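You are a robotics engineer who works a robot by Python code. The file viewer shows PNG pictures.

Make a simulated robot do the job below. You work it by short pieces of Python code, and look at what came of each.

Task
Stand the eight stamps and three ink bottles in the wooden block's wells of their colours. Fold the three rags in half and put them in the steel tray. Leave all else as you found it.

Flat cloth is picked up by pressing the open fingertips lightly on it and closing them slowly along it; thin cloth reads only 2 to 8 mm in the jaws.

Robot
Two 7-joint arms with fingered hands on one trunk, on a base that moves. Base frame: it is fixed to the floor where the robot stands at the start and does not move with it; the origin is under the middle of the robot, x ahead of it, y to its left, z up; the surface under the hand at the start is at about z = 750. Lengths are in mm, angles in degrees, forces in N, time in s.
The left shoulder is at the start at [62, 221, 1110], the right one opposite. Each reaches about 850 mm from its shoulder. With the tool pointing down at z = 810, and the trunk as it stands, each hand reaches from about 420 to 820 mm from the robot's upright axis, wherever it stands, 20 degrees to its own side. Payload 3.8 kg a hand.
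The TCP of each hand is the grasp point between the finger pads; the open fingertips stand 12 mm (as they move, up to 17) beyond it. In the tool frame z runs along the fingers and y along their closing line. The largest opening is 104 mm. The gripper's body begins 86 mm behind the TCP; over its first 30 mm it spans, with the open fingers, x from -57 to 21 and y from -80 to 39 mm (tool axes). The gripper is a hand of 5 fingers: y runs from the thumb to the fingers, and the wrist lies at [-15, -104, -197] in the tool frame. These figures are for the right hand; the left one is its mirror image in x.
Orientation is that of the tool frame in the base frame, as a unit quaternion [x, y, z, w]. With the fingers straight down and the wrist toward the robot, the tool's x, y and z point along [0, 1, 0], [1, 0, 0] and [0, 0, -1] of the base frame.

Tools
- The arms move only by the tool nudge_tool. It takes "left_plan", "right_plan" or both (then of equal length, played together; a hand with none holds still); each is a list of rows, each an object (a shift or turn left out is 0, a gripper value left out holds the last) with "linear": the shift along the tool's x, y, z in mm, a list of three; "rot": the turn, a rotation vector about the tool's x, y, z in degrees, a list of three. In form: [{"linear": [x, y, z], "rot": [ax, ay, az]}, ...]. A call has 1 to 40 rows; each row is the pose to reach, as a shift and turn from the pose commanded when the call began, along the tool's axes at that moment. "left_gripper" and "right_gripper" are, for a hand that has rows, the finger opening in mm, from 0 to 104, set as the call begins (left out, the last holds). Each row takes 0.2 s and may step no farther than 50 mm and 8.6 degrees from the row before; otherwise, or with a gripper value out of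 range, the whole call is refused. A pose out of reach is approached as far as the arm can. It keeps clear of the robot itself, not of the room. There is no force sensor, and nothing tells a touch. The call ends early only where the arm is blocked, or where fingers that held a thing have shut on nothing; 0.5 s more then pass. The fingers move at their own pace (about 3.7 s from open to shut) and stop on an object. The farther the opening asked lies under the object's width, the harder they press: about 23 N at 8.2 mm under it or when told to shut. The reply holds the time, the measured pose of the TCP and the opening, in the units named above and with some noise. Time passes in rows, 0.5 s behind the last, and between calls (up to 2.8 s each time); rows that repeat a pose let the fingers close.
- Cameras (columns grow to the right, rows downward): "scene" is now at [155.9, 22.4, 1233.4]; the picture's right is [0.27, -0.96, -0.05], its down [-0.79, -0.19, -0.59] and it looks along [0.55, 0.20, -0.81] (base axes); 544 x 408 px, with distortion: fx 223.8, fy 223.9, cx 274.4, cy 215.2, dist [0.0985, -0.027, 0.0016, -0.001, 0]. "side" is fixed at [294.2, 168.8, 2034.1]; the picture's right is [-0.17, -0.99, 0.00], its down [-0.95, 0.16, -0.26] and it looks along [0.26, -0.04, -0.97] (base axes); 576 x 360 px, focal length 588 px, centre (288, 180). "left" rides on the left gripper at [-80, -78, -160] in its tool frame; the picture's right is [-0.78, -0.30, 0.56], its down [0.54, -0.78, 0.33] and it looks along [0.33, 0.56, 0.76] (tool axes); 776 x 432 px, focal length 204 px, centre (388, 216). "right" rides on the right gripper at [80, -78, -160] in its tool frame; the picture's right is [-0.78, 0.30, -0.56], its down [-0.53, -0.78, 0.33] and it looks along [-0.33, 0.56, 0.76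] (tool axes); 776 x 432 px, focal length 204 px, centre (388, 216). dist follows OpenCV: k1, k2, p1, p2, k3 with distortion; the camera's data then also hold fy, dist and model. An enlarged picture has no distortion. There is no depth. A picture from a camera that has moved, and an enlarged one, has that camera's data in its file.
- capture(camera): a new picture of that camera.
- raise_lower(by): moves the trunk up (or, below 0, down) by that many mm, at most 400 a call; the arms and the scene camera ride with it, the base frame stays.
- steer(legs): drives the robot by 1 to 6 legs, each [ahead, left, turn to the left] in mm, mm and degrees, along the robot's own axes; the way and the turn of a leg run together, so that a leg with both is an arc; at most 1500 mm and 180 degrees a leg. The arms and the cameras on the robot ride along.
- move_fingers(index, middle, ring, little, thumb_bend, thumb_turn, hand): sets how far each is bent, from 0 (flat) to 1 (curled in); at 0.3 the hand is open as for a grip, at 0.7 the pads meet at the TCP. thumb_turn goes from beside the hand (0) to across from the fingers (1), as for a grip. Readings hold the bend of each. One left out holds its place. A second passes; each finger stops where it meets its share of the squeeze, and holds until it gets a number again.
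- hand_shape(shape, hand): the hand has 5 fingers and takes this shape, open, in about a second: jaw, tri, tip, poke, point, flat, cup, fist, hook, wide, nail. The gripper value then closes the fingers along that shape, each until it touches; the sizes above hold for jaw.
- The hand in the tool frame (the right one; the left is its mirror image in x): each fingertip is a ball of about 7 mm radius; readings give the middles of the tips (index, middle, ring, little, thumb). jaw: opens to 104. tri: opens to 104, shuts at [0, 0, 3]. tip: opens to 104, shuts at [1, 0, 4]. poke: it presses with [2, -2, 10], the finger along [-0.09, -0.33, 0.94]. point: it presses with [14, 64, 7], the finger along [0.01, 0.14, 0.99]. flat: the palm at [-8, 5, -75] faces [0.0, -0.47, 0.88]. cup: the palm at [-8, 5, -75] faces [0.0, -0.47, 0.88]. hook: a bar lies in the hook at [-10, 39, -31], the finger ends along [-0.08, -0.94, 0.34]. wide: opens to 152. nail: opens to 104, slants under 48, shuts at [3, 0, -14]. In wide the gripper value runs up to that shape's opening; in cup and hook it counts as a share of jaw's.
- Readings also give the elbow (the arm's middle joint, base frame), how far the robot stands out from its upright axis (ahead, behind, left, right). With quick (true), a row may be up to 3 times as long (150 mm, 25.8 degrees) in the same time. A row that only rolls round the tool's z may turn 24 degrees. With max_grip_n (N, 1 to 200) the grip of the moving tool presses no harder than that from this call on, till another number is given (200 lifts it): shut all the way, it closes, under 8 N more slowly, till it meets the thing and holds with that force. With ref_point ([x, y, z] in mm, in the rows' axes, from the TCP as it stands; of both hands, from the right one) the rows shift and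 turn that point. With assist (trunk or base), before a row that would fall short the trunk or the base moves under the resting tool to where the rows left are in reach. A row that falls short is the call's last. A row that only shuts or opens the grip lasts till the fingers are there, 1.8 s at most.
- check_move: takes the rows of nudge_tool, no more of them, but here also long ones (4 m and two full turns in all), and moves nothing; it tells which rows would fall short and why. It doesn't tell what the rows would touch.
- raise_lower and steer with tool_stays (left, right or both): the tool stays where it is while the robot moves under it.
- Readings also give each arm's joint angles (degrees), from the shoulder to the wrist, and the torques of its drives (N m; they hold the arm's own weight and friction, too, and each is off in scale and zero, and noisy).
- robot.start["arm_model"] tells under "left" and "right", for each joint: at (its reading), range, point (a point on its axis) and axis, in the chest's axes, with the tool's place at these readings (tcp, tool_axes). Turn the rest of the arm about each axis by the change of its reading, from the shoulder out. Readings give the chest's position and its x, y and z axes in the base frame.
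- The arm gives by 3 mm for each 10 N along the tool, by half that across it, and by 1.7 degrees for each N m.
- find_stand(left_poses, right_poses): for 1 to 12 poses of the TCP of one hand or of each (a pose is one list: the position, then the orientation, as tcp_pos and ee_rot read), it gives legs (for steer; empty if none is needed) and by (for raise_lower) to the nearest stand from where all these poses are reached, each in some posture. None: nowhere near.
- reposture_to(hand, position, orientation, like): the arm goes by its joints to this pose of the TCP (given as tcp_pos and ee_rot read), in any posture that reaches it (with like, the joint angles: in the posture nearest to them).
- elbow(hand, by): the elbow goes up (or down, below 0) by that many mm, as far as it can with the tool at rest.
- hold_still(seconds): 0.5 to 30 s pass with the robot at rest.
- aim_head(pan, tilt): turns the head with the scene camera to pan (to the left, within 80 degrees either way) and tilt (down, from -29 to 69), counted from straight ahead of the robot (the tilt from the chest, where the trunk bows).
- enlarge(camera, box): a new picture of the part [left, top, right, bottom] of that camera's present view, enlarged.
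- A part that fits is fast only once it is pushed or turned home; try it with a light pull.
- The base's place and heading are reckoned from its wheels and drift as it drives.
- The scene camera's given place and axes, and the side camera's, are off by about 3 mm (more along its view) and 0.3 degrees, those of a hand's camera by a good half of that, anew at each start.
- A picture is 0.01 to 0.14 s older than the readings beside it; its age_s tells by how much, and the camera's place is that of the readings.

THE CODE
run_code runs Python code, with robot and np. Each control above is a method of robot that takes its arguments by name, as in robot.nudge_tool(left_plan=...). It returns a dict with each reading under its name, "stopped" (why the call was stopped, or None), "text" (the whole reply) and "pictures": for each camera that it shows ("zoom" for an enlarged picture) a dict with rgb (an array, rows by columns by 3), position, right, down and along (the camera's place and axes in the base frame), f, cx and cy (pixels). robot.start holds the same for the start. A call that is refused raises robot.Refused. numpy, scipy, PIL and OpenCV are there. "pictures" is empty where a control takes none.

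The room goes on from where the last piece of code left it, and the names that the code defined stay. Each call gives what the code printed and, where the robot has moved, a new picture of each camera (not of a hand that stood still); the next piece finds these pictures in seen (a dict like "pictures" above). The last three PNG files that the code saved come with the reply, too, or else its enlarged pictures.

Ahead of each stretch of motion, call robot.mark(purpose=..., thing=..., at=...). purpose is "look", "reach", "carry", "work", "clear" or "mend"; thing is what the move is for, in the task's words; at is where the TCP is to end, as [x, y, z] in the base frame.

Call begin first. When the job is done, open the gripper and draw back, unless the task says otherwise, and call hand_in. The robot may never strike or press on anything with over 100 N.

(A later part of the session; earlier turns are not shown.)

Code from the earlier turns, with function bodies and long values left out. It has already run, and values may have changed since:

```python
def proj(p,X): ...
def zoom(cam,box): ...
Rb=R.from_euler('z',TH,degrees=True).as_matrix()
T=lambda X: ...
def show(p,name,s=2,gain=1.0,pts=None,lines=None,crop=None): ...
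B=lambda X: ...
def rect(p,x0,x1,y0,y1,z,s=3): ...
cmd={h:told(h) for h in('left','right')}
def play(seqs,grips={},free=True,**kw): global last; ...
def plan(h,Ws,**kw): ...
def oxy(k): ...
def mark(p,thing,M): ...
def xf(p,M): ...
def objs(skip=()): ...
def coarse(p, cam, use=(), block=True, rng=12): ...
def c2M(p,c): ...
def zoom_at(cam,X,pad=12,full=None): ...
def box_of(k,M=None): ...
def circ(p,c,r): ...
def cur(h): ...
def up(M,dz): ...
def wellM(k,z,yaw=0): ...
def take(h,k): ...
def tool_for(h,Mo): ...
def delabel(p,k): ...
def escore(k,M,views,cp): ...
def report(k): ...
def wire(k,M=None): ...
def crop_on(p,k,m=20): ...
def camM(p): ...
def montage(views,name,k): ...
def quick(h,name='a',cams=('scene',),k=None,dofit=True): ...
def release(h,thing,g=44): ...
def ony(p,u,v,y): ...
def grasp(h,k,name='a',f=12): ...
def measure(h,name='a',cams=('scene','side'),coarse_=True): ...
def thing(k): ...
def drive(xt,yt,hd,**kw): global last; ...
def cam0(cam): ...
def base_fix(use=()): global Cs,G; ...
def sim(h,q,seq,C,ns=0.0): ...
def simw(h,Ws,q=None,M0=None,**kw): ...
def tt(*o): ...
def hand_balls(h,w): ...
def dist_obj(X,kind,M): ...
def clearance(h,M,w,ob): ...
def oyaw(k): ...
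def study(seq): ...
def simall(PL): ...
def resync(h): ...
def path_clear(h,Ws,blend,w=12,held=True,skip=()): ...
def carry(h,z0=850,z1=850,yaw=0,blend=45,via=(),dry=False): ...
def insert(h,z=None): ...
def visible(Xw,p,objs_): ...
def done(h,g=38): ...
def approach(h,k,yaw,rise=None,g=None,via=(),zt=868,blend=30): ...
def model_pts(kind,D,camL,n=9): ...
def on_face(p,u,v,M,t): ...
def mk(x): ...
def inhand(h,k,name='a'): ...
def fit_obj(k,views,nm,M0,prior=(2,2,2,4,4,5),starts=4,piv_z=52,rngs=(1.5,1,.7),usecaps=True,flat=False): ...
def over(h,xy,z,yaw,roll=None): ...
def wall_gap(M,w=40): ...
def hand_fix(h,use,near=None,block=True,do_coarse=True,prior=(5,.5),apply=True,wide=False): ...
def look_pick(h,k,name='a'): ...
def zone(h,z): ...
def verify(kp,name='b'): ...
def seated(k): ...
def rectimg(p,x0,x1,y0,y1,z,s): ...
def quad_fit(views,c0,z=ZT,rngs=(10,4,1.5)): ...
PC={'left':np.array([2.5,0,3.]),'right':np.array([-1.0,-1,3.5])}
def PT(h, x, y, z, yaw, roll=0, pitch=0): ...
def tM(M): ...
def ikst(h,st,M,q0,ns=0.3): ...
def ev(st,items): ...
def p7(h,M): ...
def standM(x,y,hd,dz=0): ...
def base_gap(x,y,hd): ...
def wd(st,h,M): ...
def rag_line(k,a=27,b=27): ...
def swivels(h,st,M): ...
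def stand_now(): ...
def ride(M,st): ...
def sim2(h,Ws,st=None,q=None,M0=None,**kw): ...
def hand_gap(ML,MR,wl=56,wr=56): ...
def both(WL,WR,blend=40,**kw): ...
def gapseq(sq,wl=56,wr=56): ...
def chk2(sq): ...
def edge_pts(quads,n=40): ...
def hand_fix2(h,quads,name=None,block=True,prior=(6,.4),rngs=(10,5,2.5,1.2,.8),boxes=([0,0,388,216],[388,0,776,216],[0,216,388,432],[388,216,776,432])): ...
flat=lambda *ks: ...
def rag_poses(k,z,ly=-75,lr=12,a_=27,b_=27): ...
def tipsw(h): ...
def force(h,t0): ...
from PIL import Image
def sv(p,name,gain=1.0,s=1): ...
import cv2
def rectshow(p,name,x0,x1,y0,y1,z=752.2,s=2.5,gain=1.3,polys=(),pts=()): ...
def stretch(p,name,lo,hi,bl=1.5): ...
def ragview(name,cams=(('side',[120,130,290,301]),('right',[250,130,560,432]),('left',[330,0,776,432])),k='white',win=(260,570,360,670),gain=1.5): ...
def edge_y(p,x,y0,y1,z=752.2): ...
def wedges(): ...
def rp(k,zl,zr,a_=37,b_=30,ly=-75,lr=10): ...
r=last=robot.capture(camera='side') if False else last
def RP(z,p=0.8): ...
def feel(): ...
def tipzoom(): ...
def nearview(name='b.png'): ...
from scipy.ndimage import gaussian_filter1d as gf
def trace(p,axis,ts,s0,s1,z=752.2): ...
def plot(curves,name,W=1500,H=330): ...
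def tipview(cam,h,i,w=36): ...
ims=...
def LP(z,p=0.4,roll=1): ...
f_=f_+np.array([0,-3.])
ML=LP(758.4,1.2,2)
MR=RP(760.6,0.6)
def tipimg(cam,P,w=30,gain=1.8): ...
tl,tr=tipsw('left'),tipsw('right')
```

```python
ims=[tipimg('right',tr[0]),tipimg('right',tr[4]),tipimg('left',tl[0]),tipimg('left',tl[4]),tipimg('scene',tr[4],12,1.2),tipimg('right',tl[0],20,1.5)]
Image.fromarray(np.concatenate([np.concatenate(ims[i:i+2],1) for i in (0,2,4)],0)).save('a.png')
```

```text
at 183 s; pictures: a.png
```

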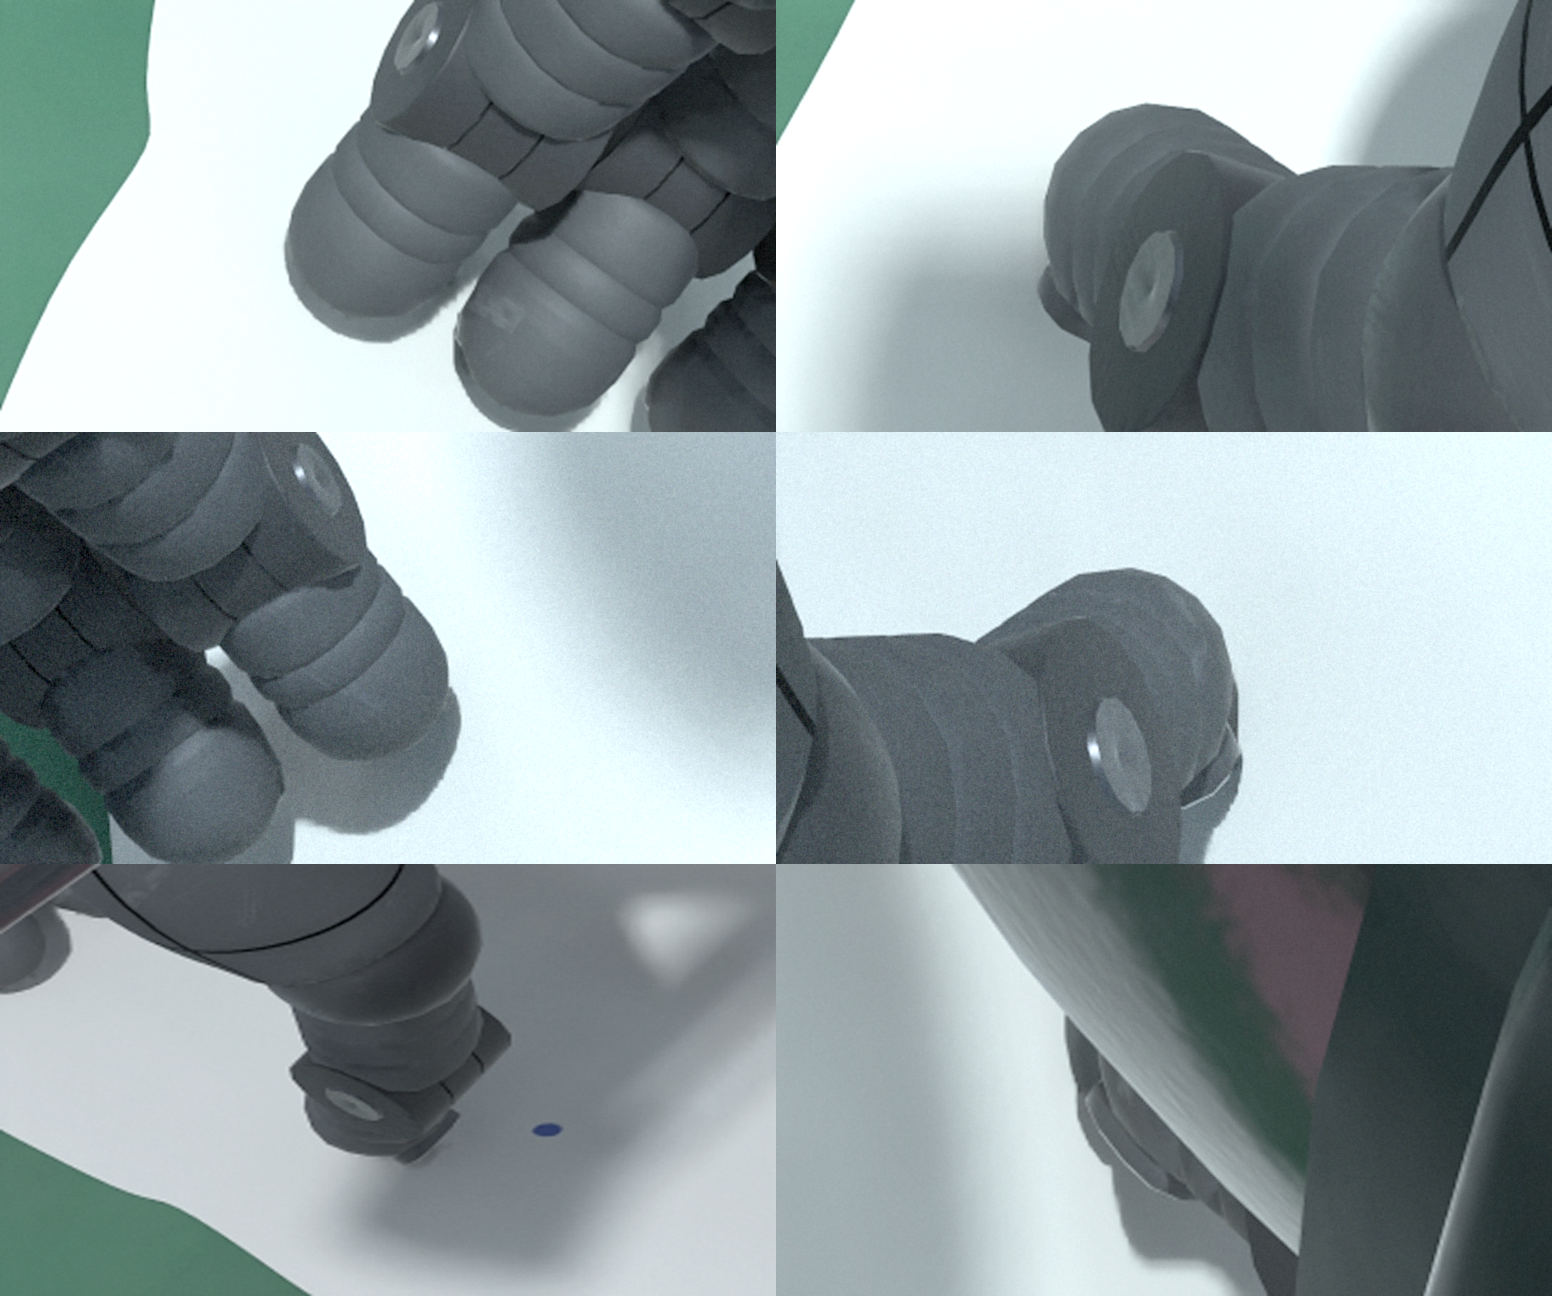

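```python
A=cam0('right'); AL=cam0('left')
def trace_multi(cam,boxes,axis,ts,s0,s1):
    A=cam0(cam); out=np.array([trace(xf(zoom(cam,b),A),axis,ts,s0,s1) for b in boxes]); return np.nanmedian(out,0)
def trace2(p,axis,ts,s0,s1,z=752.2):
    ss=np.arange(s0,s1,.05*np.sign(s1-s0)); o=[]
    for t in ts:
        X=(np.c_[ss,np.full_like(ss,t),np.full_like(ss,z)] if axis=='y' else np.c_[np.full_like(ss,t),ss,np.full_like(ss,z)])@Rb.T
        uv=(proj(p,X)-.5).astype(np.float32); H,W=p['rgb'].shape[:2]; ok=(uv[:,0]>1)&(uv[:,1]>1)&(uv[:,0]<W-2)&(uv[:,1]<H-2)
        if ok.sum()<60: o.append(np.nan); continue
        c=cv2.remap(p['rgb'],uv[None,ok,0].copy(),uv[None,ok,1].copy(),cv2.INTER_LINEAR)[0].astype(float)
        d=np.gradient(gf(np.log(c[:,0]+8)-.8*np.log(c[:,1]+8),5)); i=np.argmax(d)
        if d[i]<.004 or i<12 or i>len(d)-13: o.append(np.nan); continue
        w=np.clip(d[i-12:i+13]-d[i]*.3,0,None); o.append((ss[ok][i-12:i+13]*w).sum()/w.sum())
    return np.array(o)
import warnings; warnings.simplefilter('ignore')
ys=np.arange(404,612,.5); xs=np.arange(300,542,.5)
ne=np.nanmedian([trace2(xf(zoom('right',b),A),'y',ys,281,303) for b in ([320,160,440,228],[300,205,420,273],[285,255,405,323],[265,305,405,385])],0)
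re=np.nanmedian([trace2(xf(zoom('right',b),A),'x',xs,396,414) for b in ([290,362,410,430],[350,364,470,431])],0)
re2=np.nanmedian([trace2(xf(zoom('left',b),AL),'x',xs,396,414) for b in ([355,130,475,197],[430,90,560,162])],0)
def der(t,v,s=2):
    m=np.isfinite(v); vv=np.interp(t,t[m],v[m]); d=gf(vv,s,order=1)/.5; d[~m]=np.nan; return np.degrees(np.arctan(d))
plot([('near',[(ys,ne)]),('near slope',[(ys,der(ys,ne))]),('right',[(xs,re),(xs,re2)]),('right slope',[(xs,der(xs,re)),(xs,der(xs,re2,4))])],'a.png')
```

```text
at 183 s; pictures: a.png
```

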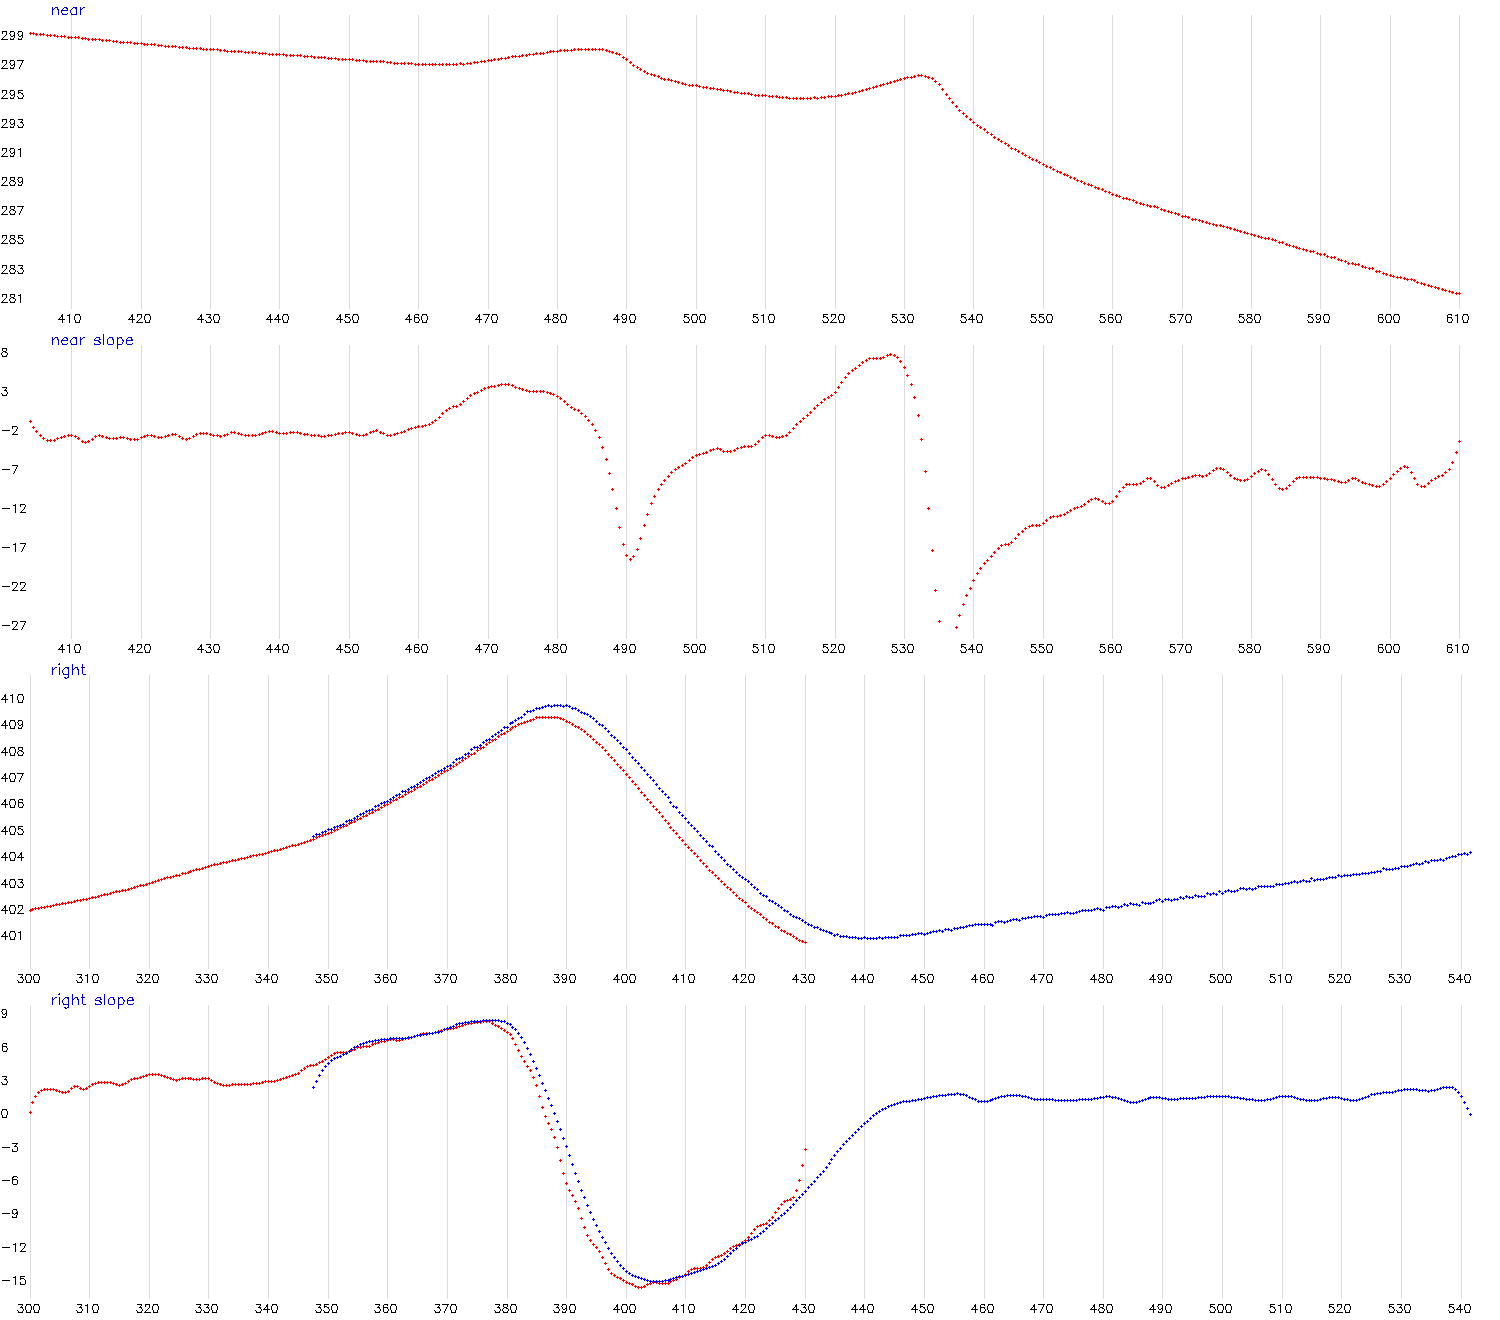

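```python
def rag_mask(p,win,s=4):
    a=rect(p,*win,752.2,s).astype(float); return a
def wstate(pr=True):
    ps=xf(zoom('side',[120,130,290,301]),cam0('side'))
    o=dict(nearL=edge_y(ps,300,635,540),midL=edge_y(ps,350,640,560),nearR=edge_y(ps,305,345,440),midR=edge_y(ps,430,345,450),farR=edge_y(ps,530,345,450))
    a=rect(ps,270,560,350,660,752.2,3).astype(float); m=((a[...,2]-a[...,0]>22)&(a[...,2]-a[...,1]>14)).astype(np.uint8)
    n,lab,st,ce=cv2.connectedComponentsWithStats(m); sp=[(round(560-c[1]/3,1),round(660-c[0]/3,1)) for c,s_ in zip(ce[1:],st[1:]) if 25<s_[4]<900 and s_[2]<45 and s_[3]<45]
    print(o,[(float(a),float(b)) for a,b in sp]); return o
wstate()
def shiftT(M,dx=0,dy=0,dz=0): Q=M.copy(); Q[:3,3]+=Rb@np.array([dx,dy,dz]); return Q
mark('mend','white rag',shiftT(RP(759.3,0.6),0,-18))
for i in (1,2,3):
    r=play({'left':plan('left',[shiftT(LP(758.6,1.0,2),0,-6*i)],n=2),'right':plan('right',[shiftT(RP(759.3,0.6),0,-6*i)],n=2)})
    feel(); wstate()
    if r['stopped']: break
ragview('a.png')
```

```text
{'nearL': 615.6, 'midL': 622.2, 'nearR': 402.4, 'midR': 401.0, 'farR': 402.6} [(467.0, 496.2), (464.9, 474.2), (457.3, 593.5), (432.5, 524.9), (403.2, 478.3)]
t 183.7 n 2 stopped None
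left world [501.9 503.5 761.6 -72.7   2.5  -0.3] grip 44.2 err [-0.   1.3  0.1] [-0.  -0.3  0.3] q [68, 27, -51, 56, 91, -82, -84] elbow [156. 551. 978.]
right world [320.4 502.3 764.5  91.8   0.1   0.6] grip 44.9 err [0.  1.7 1.7] [-0.1 -0.1 -0.2] q [85, 1, -99, 84, 59, -45, 27] elbow [ 426.   87. 1026.]
left F [-0.6  1.9  1.1] errz 0.1 w 44.2 tips [[505.2, 474.7, 757.9], [521.2, 479.8, 758.0], [492.9, 532.8, 757.9]]
right F [1.1 0.7 4.3] errz 1.7 w 44.9 tips [[314.2, 532.8, 761.6], [330.5, 533.9, 760.6], [322.8, 473.7, 760.7]]
{'nearL': 614.2, 'midL': 621.0, 'nearR': 402.4, 'midR': 401.0, 'farR': 402.8} [(467.0, 496.2), (464.8, 474.3), (456.8, 593.5), (432.3, 524.8), (403.1, 477.9)]
t 184.7 n 2 stopped None
left world [502.4 497.2 761.8 -72.9   2.4  -0.3] grip 41.8 err [0.2 0.7 0.3] [-0.  -0.2  0.2] q [67, 27, -51, 57, 91, -81, -82] elbow [155. 550. 976.]
right world [320.7 496.7 764.3  91.8   0.1   0.6] grip 45.9 err [0.4 2.  1.5] [-0.1 -0.1 -0.2] q [85, 2, -99, 86, 59, -45, 27] elbow [ 429.   83. 1026.]
left F [-0.6  1.3  1.1] errz 0.3 w 41.8 tips [[505.6, 468.4, 758.1], [521.6, 473.4, 758.2], [493.8, 525.2, 758.3]]
right F [0.9 3.2 3.3] errz 1.5 w 45.9 tips [[313.5, 525.6, 760.7], [331.3, 527.3, 761.0], [319.7, 466.4, 760.7]]
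{'nearL': 611.4, 'midL': 617.6, 'nearR': 400.8, 'midR': 395.8, 'farR': 394.6} [(465.8, 489.7), (463.1, 467.9), (458.4, 586.9), (432.0, 519.9), (401.5, 474.1)]
t 185.6 n 2 stopped None
left world [502.3 491.4 762.  -72.9   2.   -0.6] grip 41.5 err [0.2 1.  0.5] [-0.1  0.3  0.2] q [67, 27, -51, 58, 91, -81, -82] elbow [157. 549. 975.]
right world [320.5 490.3 764.6  91.8   0.    0.4] grip 43.5 err [0.1 1.7 1.8] [-0.2  0.  -0.2] q [85, 4, -99, 87, 58, -45, 28] elbow [ 432.   78. 1026.]
left F [-1.9  2.1  1.5] errz 0.5 w 41.5 tips [[505.4, 462.6, 758.4], [521.5, 467.7, 758.4], [493.7, 519.5, 758.4]]
right F [0.4 2.2 4.2] errz 1.8 w 43.5 tips [[312.9, 519.5, 760.1], [330.0, 519.7, 760.1], [321.6, 462.3, 761.3]]
{'nearL': 608.4, 'midL': 614.2, 'nearR': 399.2, 'midR': 390.8, 'farR': 388.6} [(465.7, 484.7), (462.3, 463.0), (459.7, 582.5), (432.2, 515.1), (401.0, 469.7)]
at 186 s; pictures: scene, right, left, side, a.png
```

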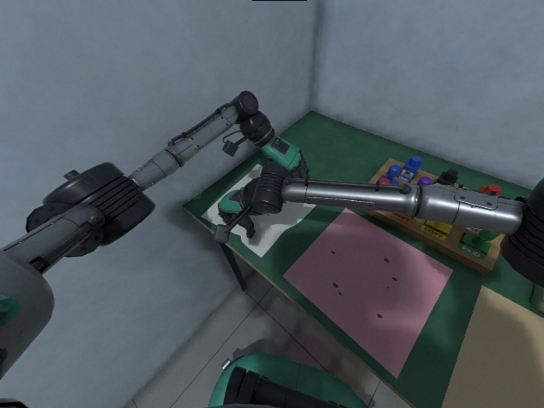

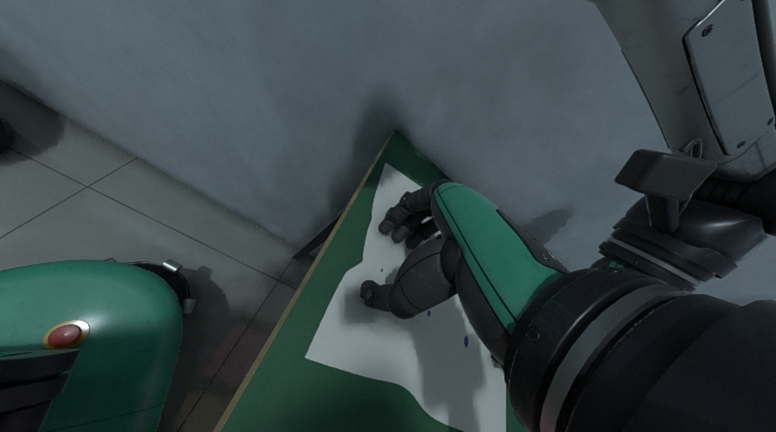

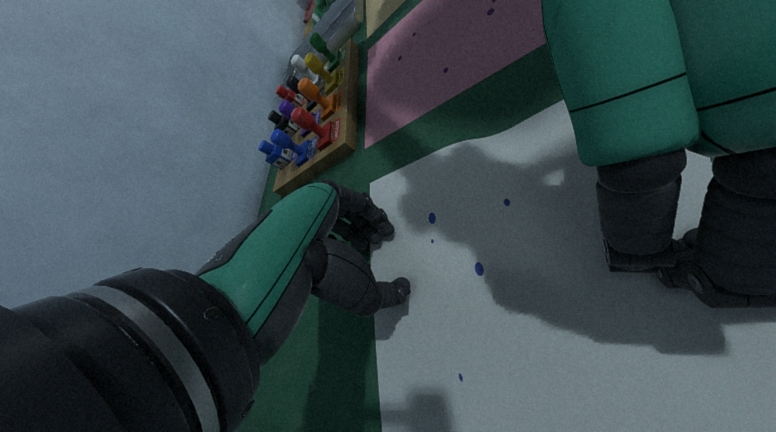

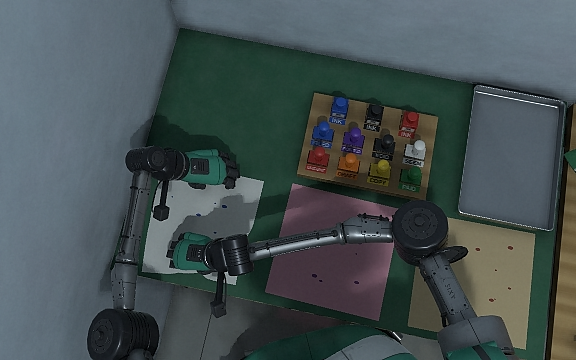

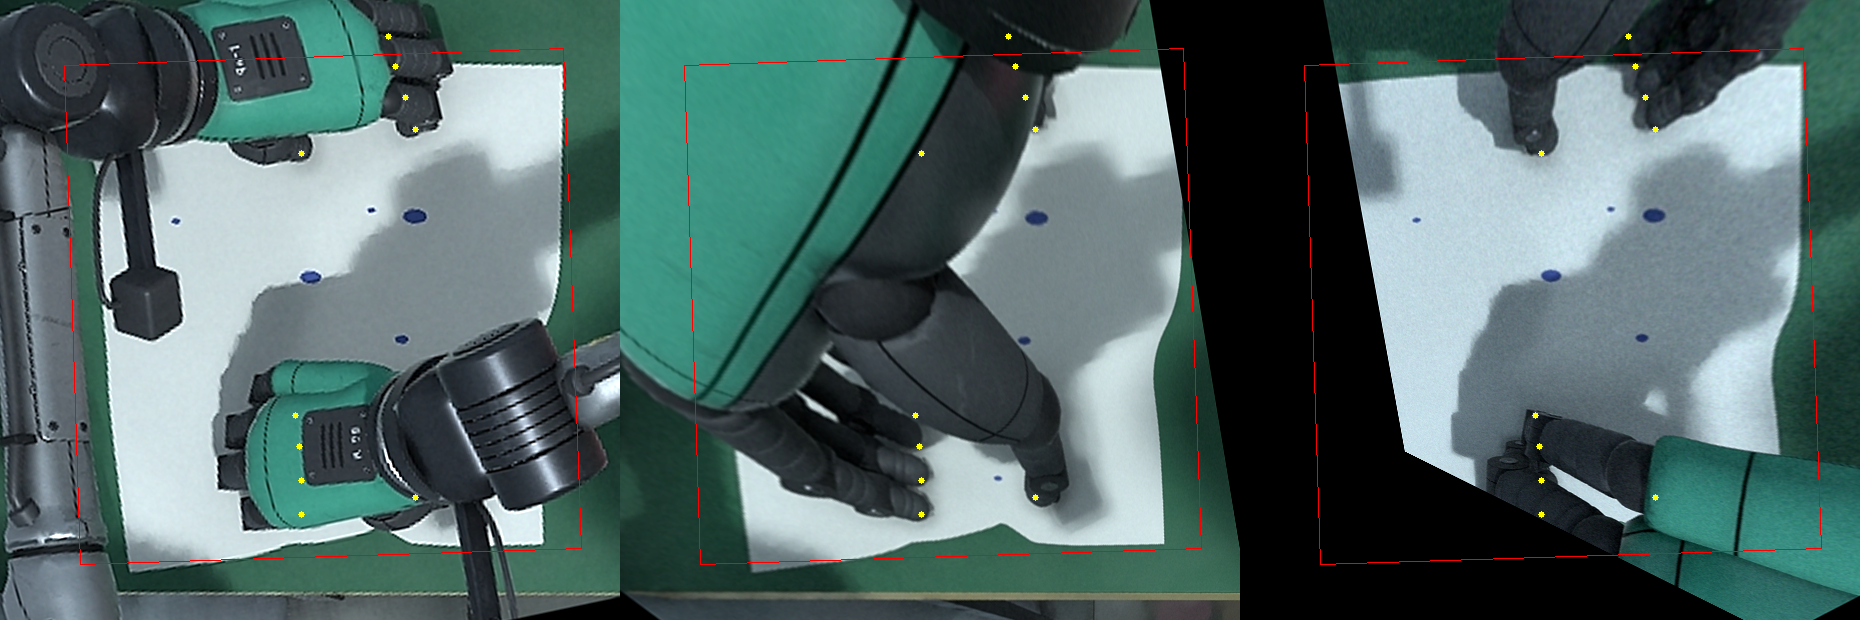

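```python
nearview('b.png')
sv(zoom('right',[300,200,460,330]),'a.png',1.3)
sv(zoom('scene',[205,205,275,258]),'c.png',1.3)
```

```text
at 186 s; pictures: b.png, a.png, c.png
```

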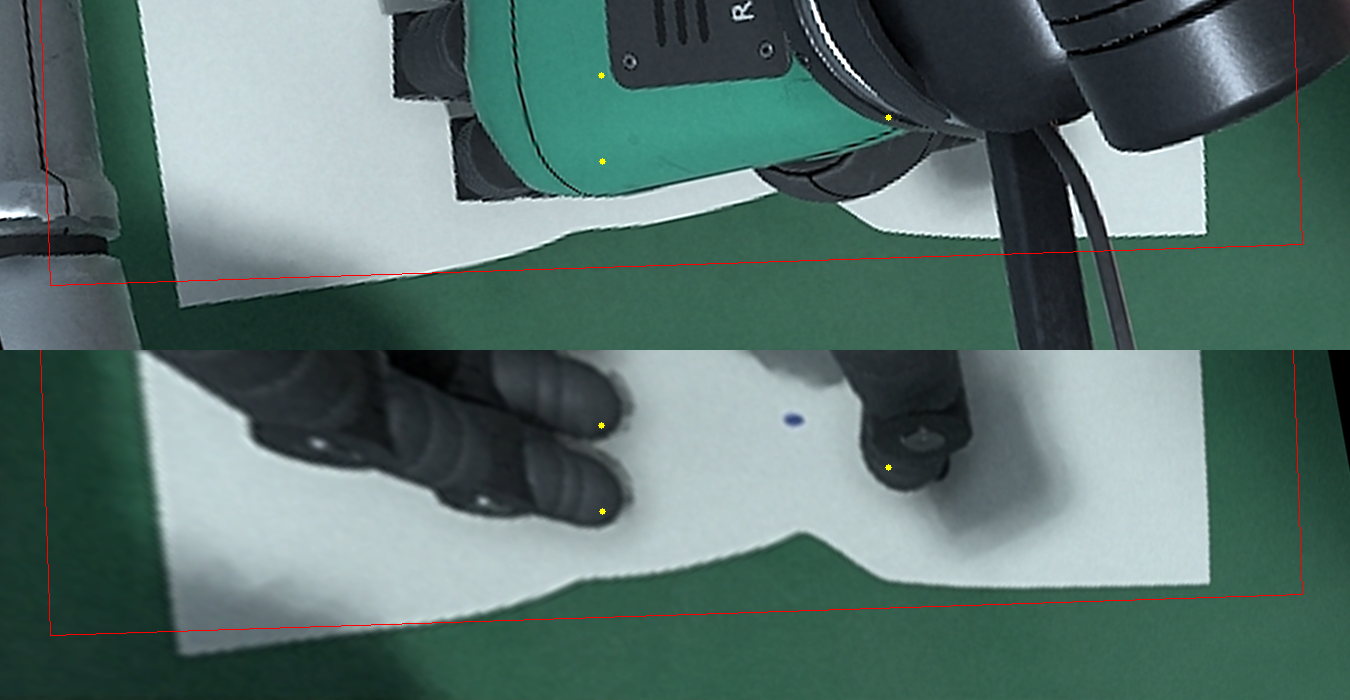

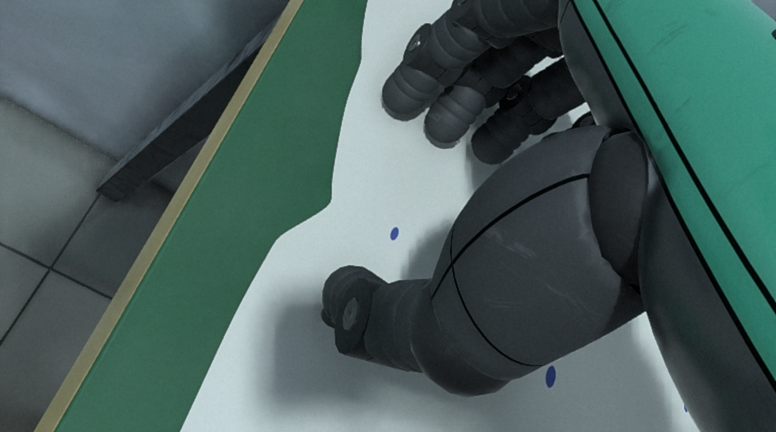

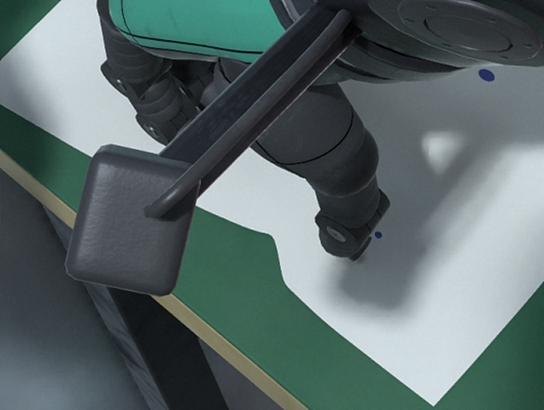

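```python
A=cam0('right'); pr_=xf(zoom('right',[250,240,400,400]),A); ps_=xf(zoom('side',[165,250,265,312]),cam0('side')); pc_=xf(zoom('scene',[225,225,285,285]),cam0('scene'))
ims=[rectshow(p,'',270,310,385,465,s=12,gain=1.8) for p in (ps_,pr_,pc_)]
Image.fromarray(np.concatenate(ims,0)).save('a.png')
for p in (ps_,pr_,pc_):
    a=rect(p,270,310,405,440,752.2,20).astype(float); prof=a.mean(1); xs_=310-np.arange(len(prof))/20
    yy=np.arange(405,440,1.)
    print(T(p['position']).round(),'rag',np.nanmean(trace2(p,'y',yy,290,305)).round(2),'table',np.nanmean(trace2(p,'y',yy,286,274)).round(2),'rightedge',np.nanmean(trace2(p,'x',np.arange(302,312,1.),390,408)).round(2))
```

```text
[ 212.  265. 2035.] rag 298.39 table 278.13 rightedge 399.02
[243. 409. 923.] rag 297.7 table 275.01 rightedge 398.21
[ 161.  210. 1228.] rag 294.6 table nan rightedge 397.57
at 186 s; pictures: a.png
```

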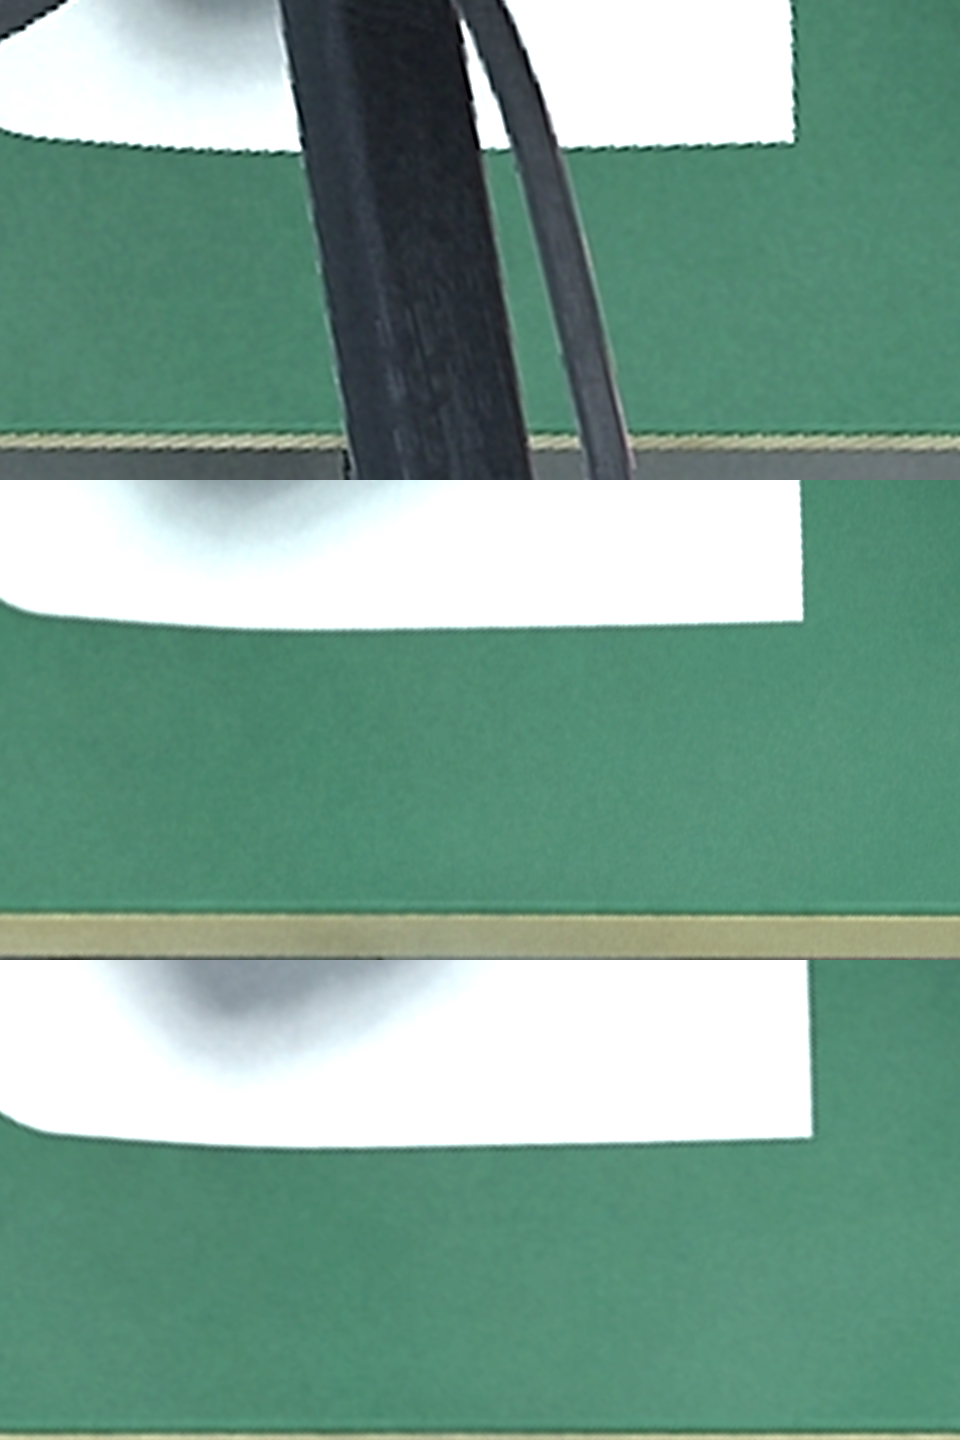

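```python
ML=shiftT(LP(773,1.0,2),0,-18); MR=shiftT(RP(774,0.6),-6,-26)
mark('mend','white rag',MR)
r=play({'left':plan('left',[ML],n=3),'right':plan('right',[shiftT(RP(768,0.6),0,-18),MR],n=3)})
last=robot.hand_shape(shape='tip',hand='right'); print(last['text'])
```

```text
t 187.1 n 3 stopped None
left world [502.1 490.4 775.7 -72.9   2.1  -0.5] grip 42.8 err [-0.3  0.1 -0.2] [-0.1  0.2  0.2] q [68, 28, -50, 60, 91, -82, -80] elbow [154. 552. 978.]
right world [315.8 481.  777.5  91.8   0.    0.4] grip 44.5 err [0.8 0.  0. ] [-0.2  0.  -0.2] q [86, 5, -98, 92, 58, -47, 30] elbow [ 437.   70. 1031.]
clock: 188.0
left_tcp_pos: [654.3, 280.0, 780.9]
left_ee_rot: [0.999, -0.035, 0.023, 0.01]
left_grip_width: 42.8
left_shape: jaw
left_bend: [0.54, 0.54, 0.54, 0.54, 0.53, 1.0]
left_fingertips: [[-5.6, 28.4, 4.0], [11.2, 28.3, 4.5], [27.7, 28.3, 0.5], [43.3, 29.8, -12.0], [0.0, -29.4, 3.0]]
left_joint angles: [67.5, 27.8, -50.3, 59.7, 90.8, -82.4, -80.0]
left_joint torques: [13.72, 1.92, 5.9, 3.04, 0.96, 0.18, 0.05]
left_elbow: [345.0, 457.9, 977.8]
right_tcp_pos: [467.0, 333.9, 774.0]
right_ee_rot: [0.168, 0.986, 0.001, -0.004]
right_grip_width: 91.1
right_shape: tip
right_bend: [0.32, 0.91, 0.93, 0.94, 0.34, 0.99]
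right_fingertips: [[-0.6, 57.7, 1.9], [-8.7, -3.7, -44.1], [-25.3, -7.0, -51.5], [-37.0, -8.1, -58.5], [-0.1, -59.6, 2.5]]
right_joint angles: [85.9, 5.4, -98.4, 91.4, 57.6, -47.1, 29.9]
right_joint torques: [14.11, -2.28, 6.85, 0.84, 0.01, 0.62, 0.04]
right_elbow: [432.9, -93.9, 1031.0]
trunk travel left (down, up): [-191.0, 265.0]
robot x, y, heading: [72.8, 99.1, 4.5]
stands out: [660.0, 380.0, 410.0, 340.0]
chest position: [96.3, 101.5, 1116.3]
chest axes: [[0.9803, 0.0714, -0.1843], [-0.0727, 0.9974, -0.0001], [0.1838, 0.0135, 0.9829]]
head pan, tilt: [15.8, 43.9]
at 188 s; pictures: scene, right, left, side
```

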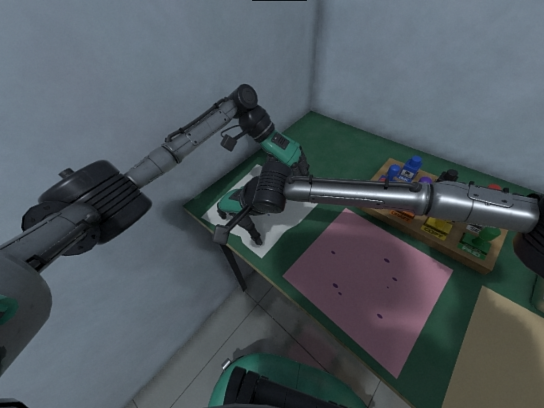

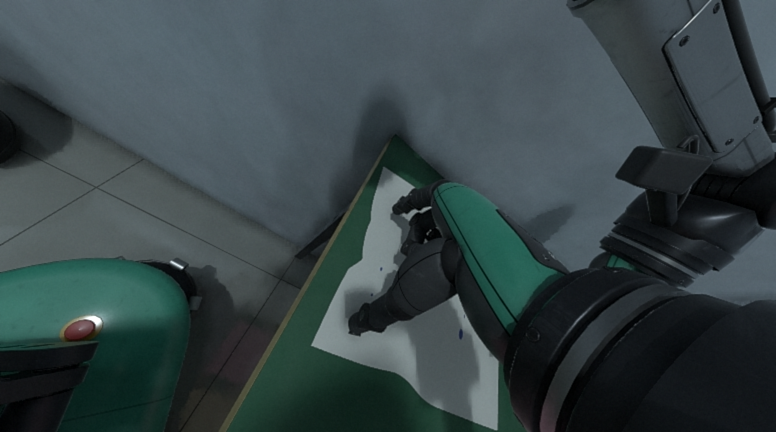

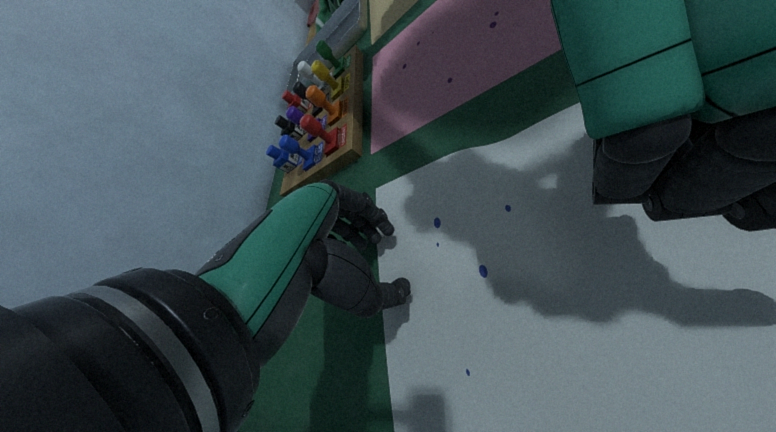

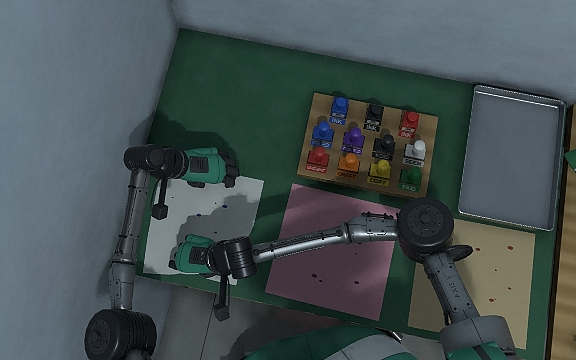

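```python
nearview('b.png'); wstate()
A=cam0('right'); p=xf(zoom('right',[320,220,420,300]),A); ys=np.arange(455,510,.5); ne=trace2(p,'y',ys,293,315); i=np.nanargmax(ne); print(ys[i],ne[i])
plot([('near',[(ys,ne)])],'a.png'); print(tipsw('right'))
```

```text
{'nearL': 604.4, 'midL': 611.2, 'nearR': 396.8, 'midR': 389.4, 'farR': 388.4} [(465.2, 483.6), (462.1, 462.0), (458.2, 581.2), (431.4, 513.6), (400.5, 467.6)]
477.0 307.352657109091
[[314.4, 539.0, 776.2], [324.5, 477.5, 821.7], [341.1, 474.7, 829.1], [352.9, 473.9, 836.1], [317.7, 421.8, 774.7]]
at 191 s; pictures: b.png, a.png
```

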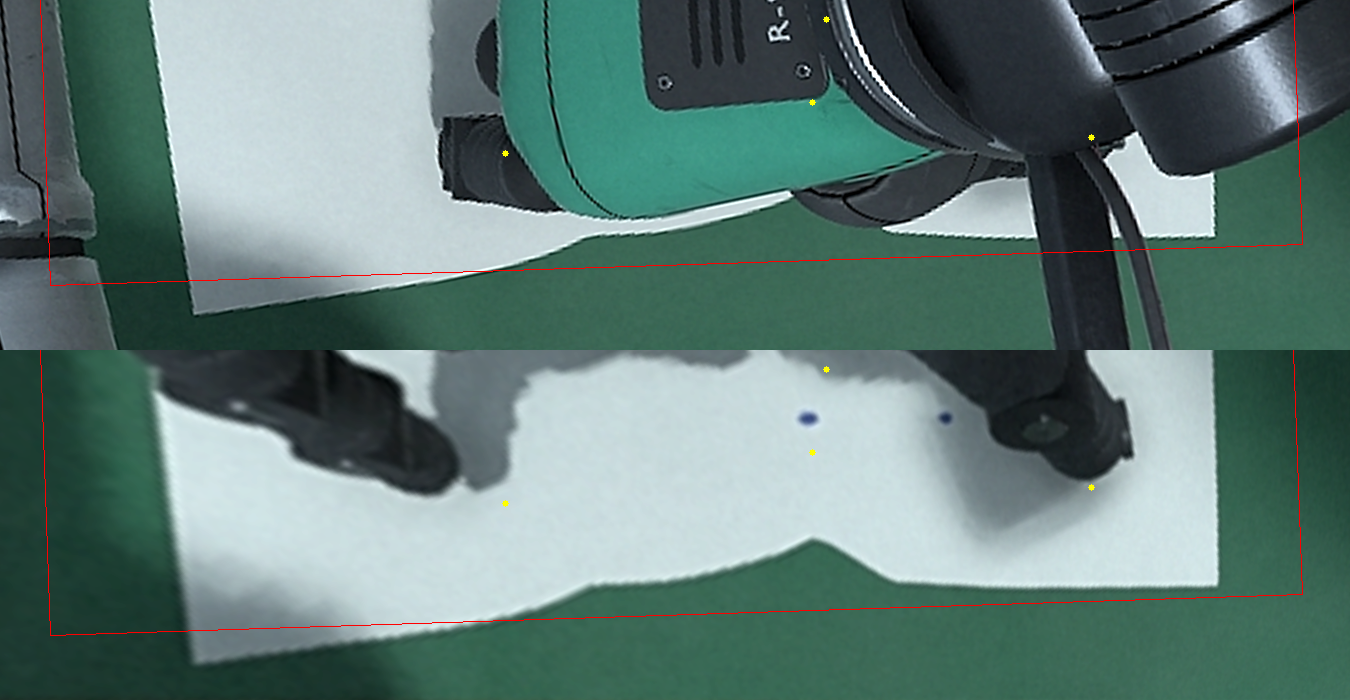

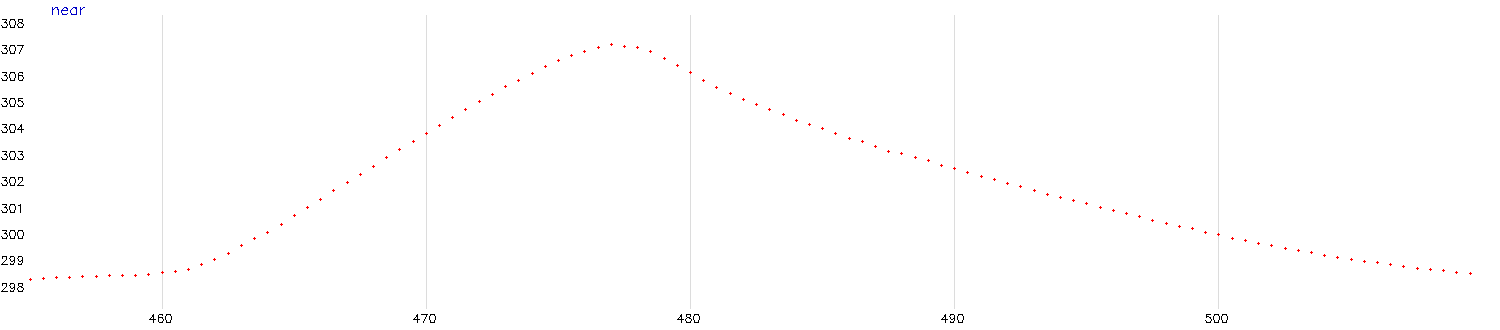

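```python
PCj=dict(PC); PC['right']=np.array([0.3,-0.5,3.5])
def RQ(z,x=308.3,y=477,p=0.5,roll=0): return PT('right',x,y,z,92,roll,p)
mark('mend','white rag',RQ(760))
r=play({'right':plan('right',[RQ(764.5)],n=12)},{'right':20})
feel(); print(last['right_fingertips'])
def over(h,w=40,extra=(),gain=1.5,name='a.png'):
    tp=[B(tipsw(h)[i]) for i in (0,4)]; A=cam0(h); p=xf(robot.capture(camera=h)['pictures'][h],A); u,v=proj(p,np.array([np.mean(tp,0)]))[0]
    z=xf(zoom(h,[u-w,v-w*.556,u+w,v+w*.556]),A); a=np.linspace(0,2*np.pi,24); pts=[]
    for P in tp:
        d=P-z['position']; d/=np.linalg.norm(d); e1=np.cross(d,[0,0,1]); e1/=np.linalg.norm(e1); e2=np.cross(d,e1); pts+=list(P+7*(np.outer(np.cos(a),e1)+np.outer(np.sin(a),e2)))
    show(z,name,1.6,gain,pts=np.array(pts+[B(e) for e in extra]),lines=[np.array([[P[0],P[1],752.2] for P in tp])])
over('right',extra=[[308.3,477,752.2]])
```

```text
t 195.3 n 12 stopped None
right world [308.6 478.1 768.   91.8   0.    0.4] grip 19.4 err [0.3 0.6 0. ] [-0.1 -0.  -0.2] q [85, 5, -99, 92, 56, -47, 31] elbow [ 436.   69. 1025.]
left F [-0.8  0.7 -0.1] errz -0.5 w 42.8 tips [[505.3, 461.6, 771.8], [521.3, 466.6, 771.8], [493.6, 518.5, 771.8]]
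right F [ 0.5  2.3 -1.4] errz 0.0 w 19.4 tips [[308.0, 494.6, 763.9], [317.3, 474.2, 815.1], [309.0, 460.3, 764.4]]
[[0.1, 16.5, 4.3], [-8.6, -3.8, -47.1], [-24.7, -6.7, -55.9], [-35.5, -7.8, -62.6], [0.2, -17.8, 3.5]]
at 195 s; pictures: scene, right, side, a.png
```

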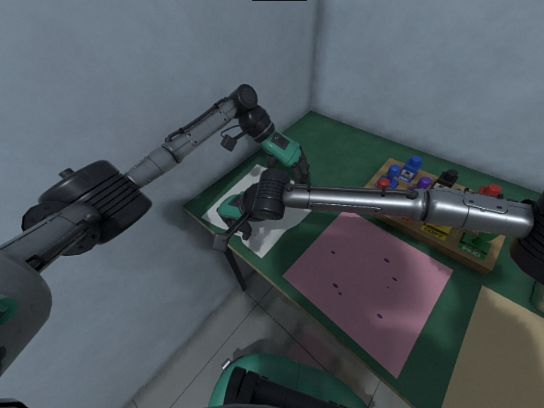

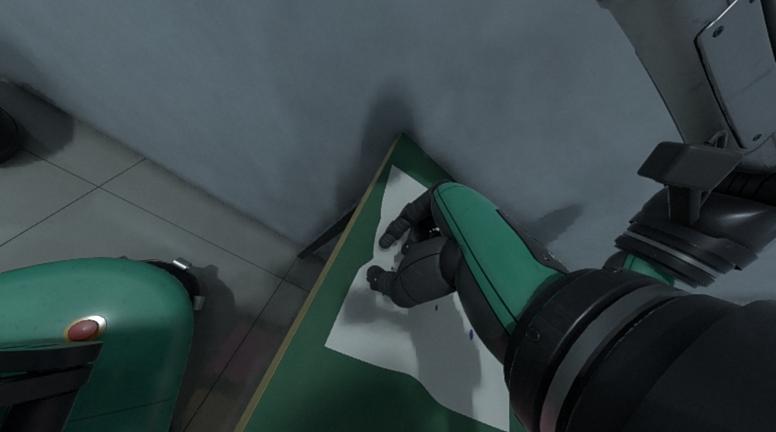

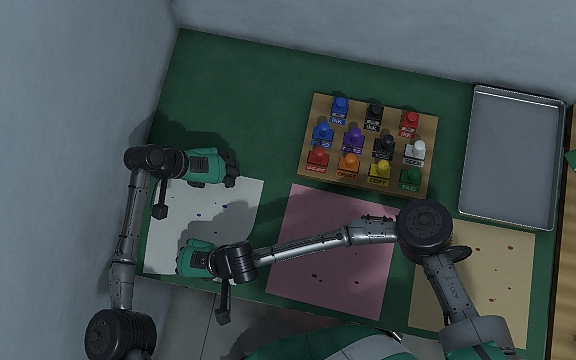

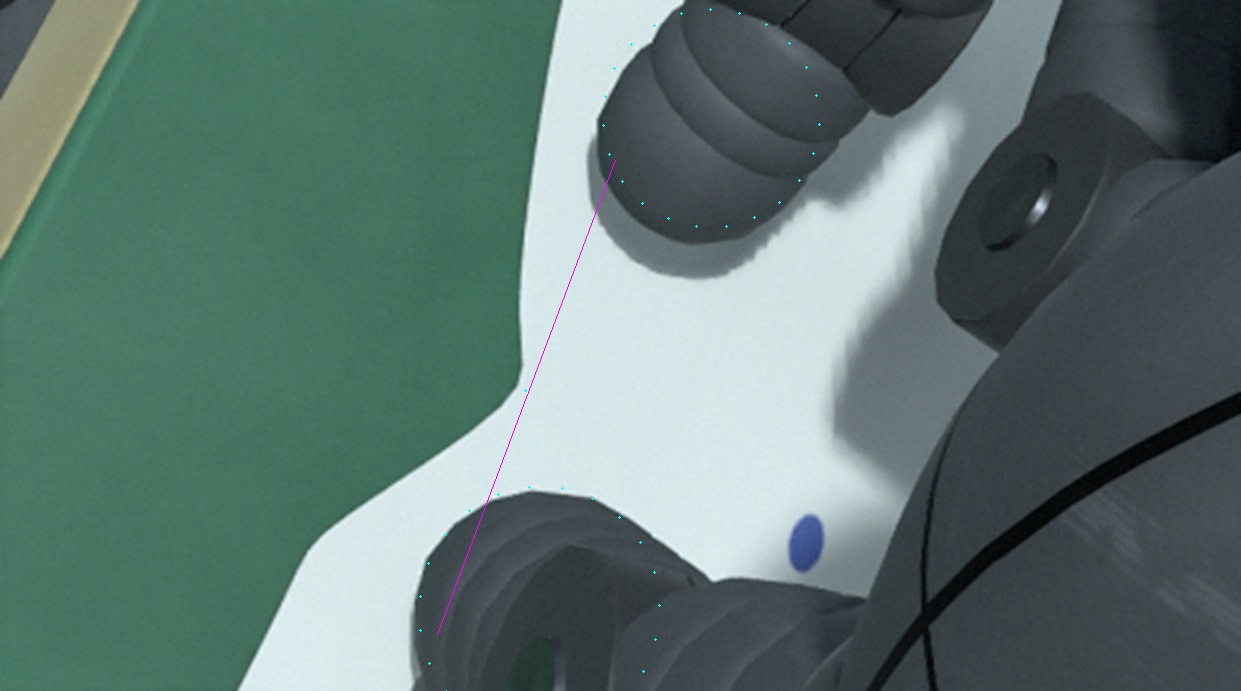

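```python
r=play({'right':plan('right',[RQ(759.8,308,476.6)],n=2)}); feel()
r=play({'right':[cmd['right']]*2},{'right':0},max_grip_n=6); feel(); print(last['right_fingertips'],last['right_bend'])
over('right',extra=[[308.3,477,752.2]])
```

```text
t 195.9 n 2 stopped None
right world [308.2 477.6 764.6  91.8   0.    0.5] grip 19.7 err [0.1 0.5 1.3] [ 0.  -0.  -0.2] q [84, 5, -99, 92, 55, -47, 31] elbow [ 436.   70. 1023.]
left F [-1.1  0.8  0.1] errz -0.4 w 42.8 tips [[505.2, 461.5, 771.9], [521.2, 466.6, 771.9], [493.5, 518.4, 771.9]]
right F [ 1.1 -3.3  5.1] errz 1.3 w 19.7 tips [[307.6, 494.1, 760.5], [316.9, 473.7, 811.7], [308.6, 459.9, 761.0]]
t 197.4 n 2 stopped None
right world [307.3 477.6 765.6  91.8   0.    0.5] grip 0.0 err [-0.8  0.8  2.3] [ 0.  -0.  -0.2] q [84, 5, -99, 92, 55, -47, 31] elbow [ 436.   70. 1023.]
left F [-0.8  0.6 -0. ] errz -0.2 w 42.8 tips [[505.0, 461.3, 772.1], [521.0, 466.3, 772.1], [493.3, 518.1, 772.1]]
right F [-0.1 -2.   4.8] errz 2.3 w 0.0 tips [[305.9, 482.8, 760.9], [316.0, 473.6, 812.7], [307.1, 471.7, 760.5]]
[[1.2, 5.2, 4.8], [-8.6, -3.8, -47.1], [-24.7, -6.7, -55.9], [-35.5, -7.8, -62.6], [0.3, -5.9, 5.1]] [0.69, 0.93, 0.95, 0.96, 0.32, 1.0]
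at 198 s; pictures: scene, right, side, a.png
```

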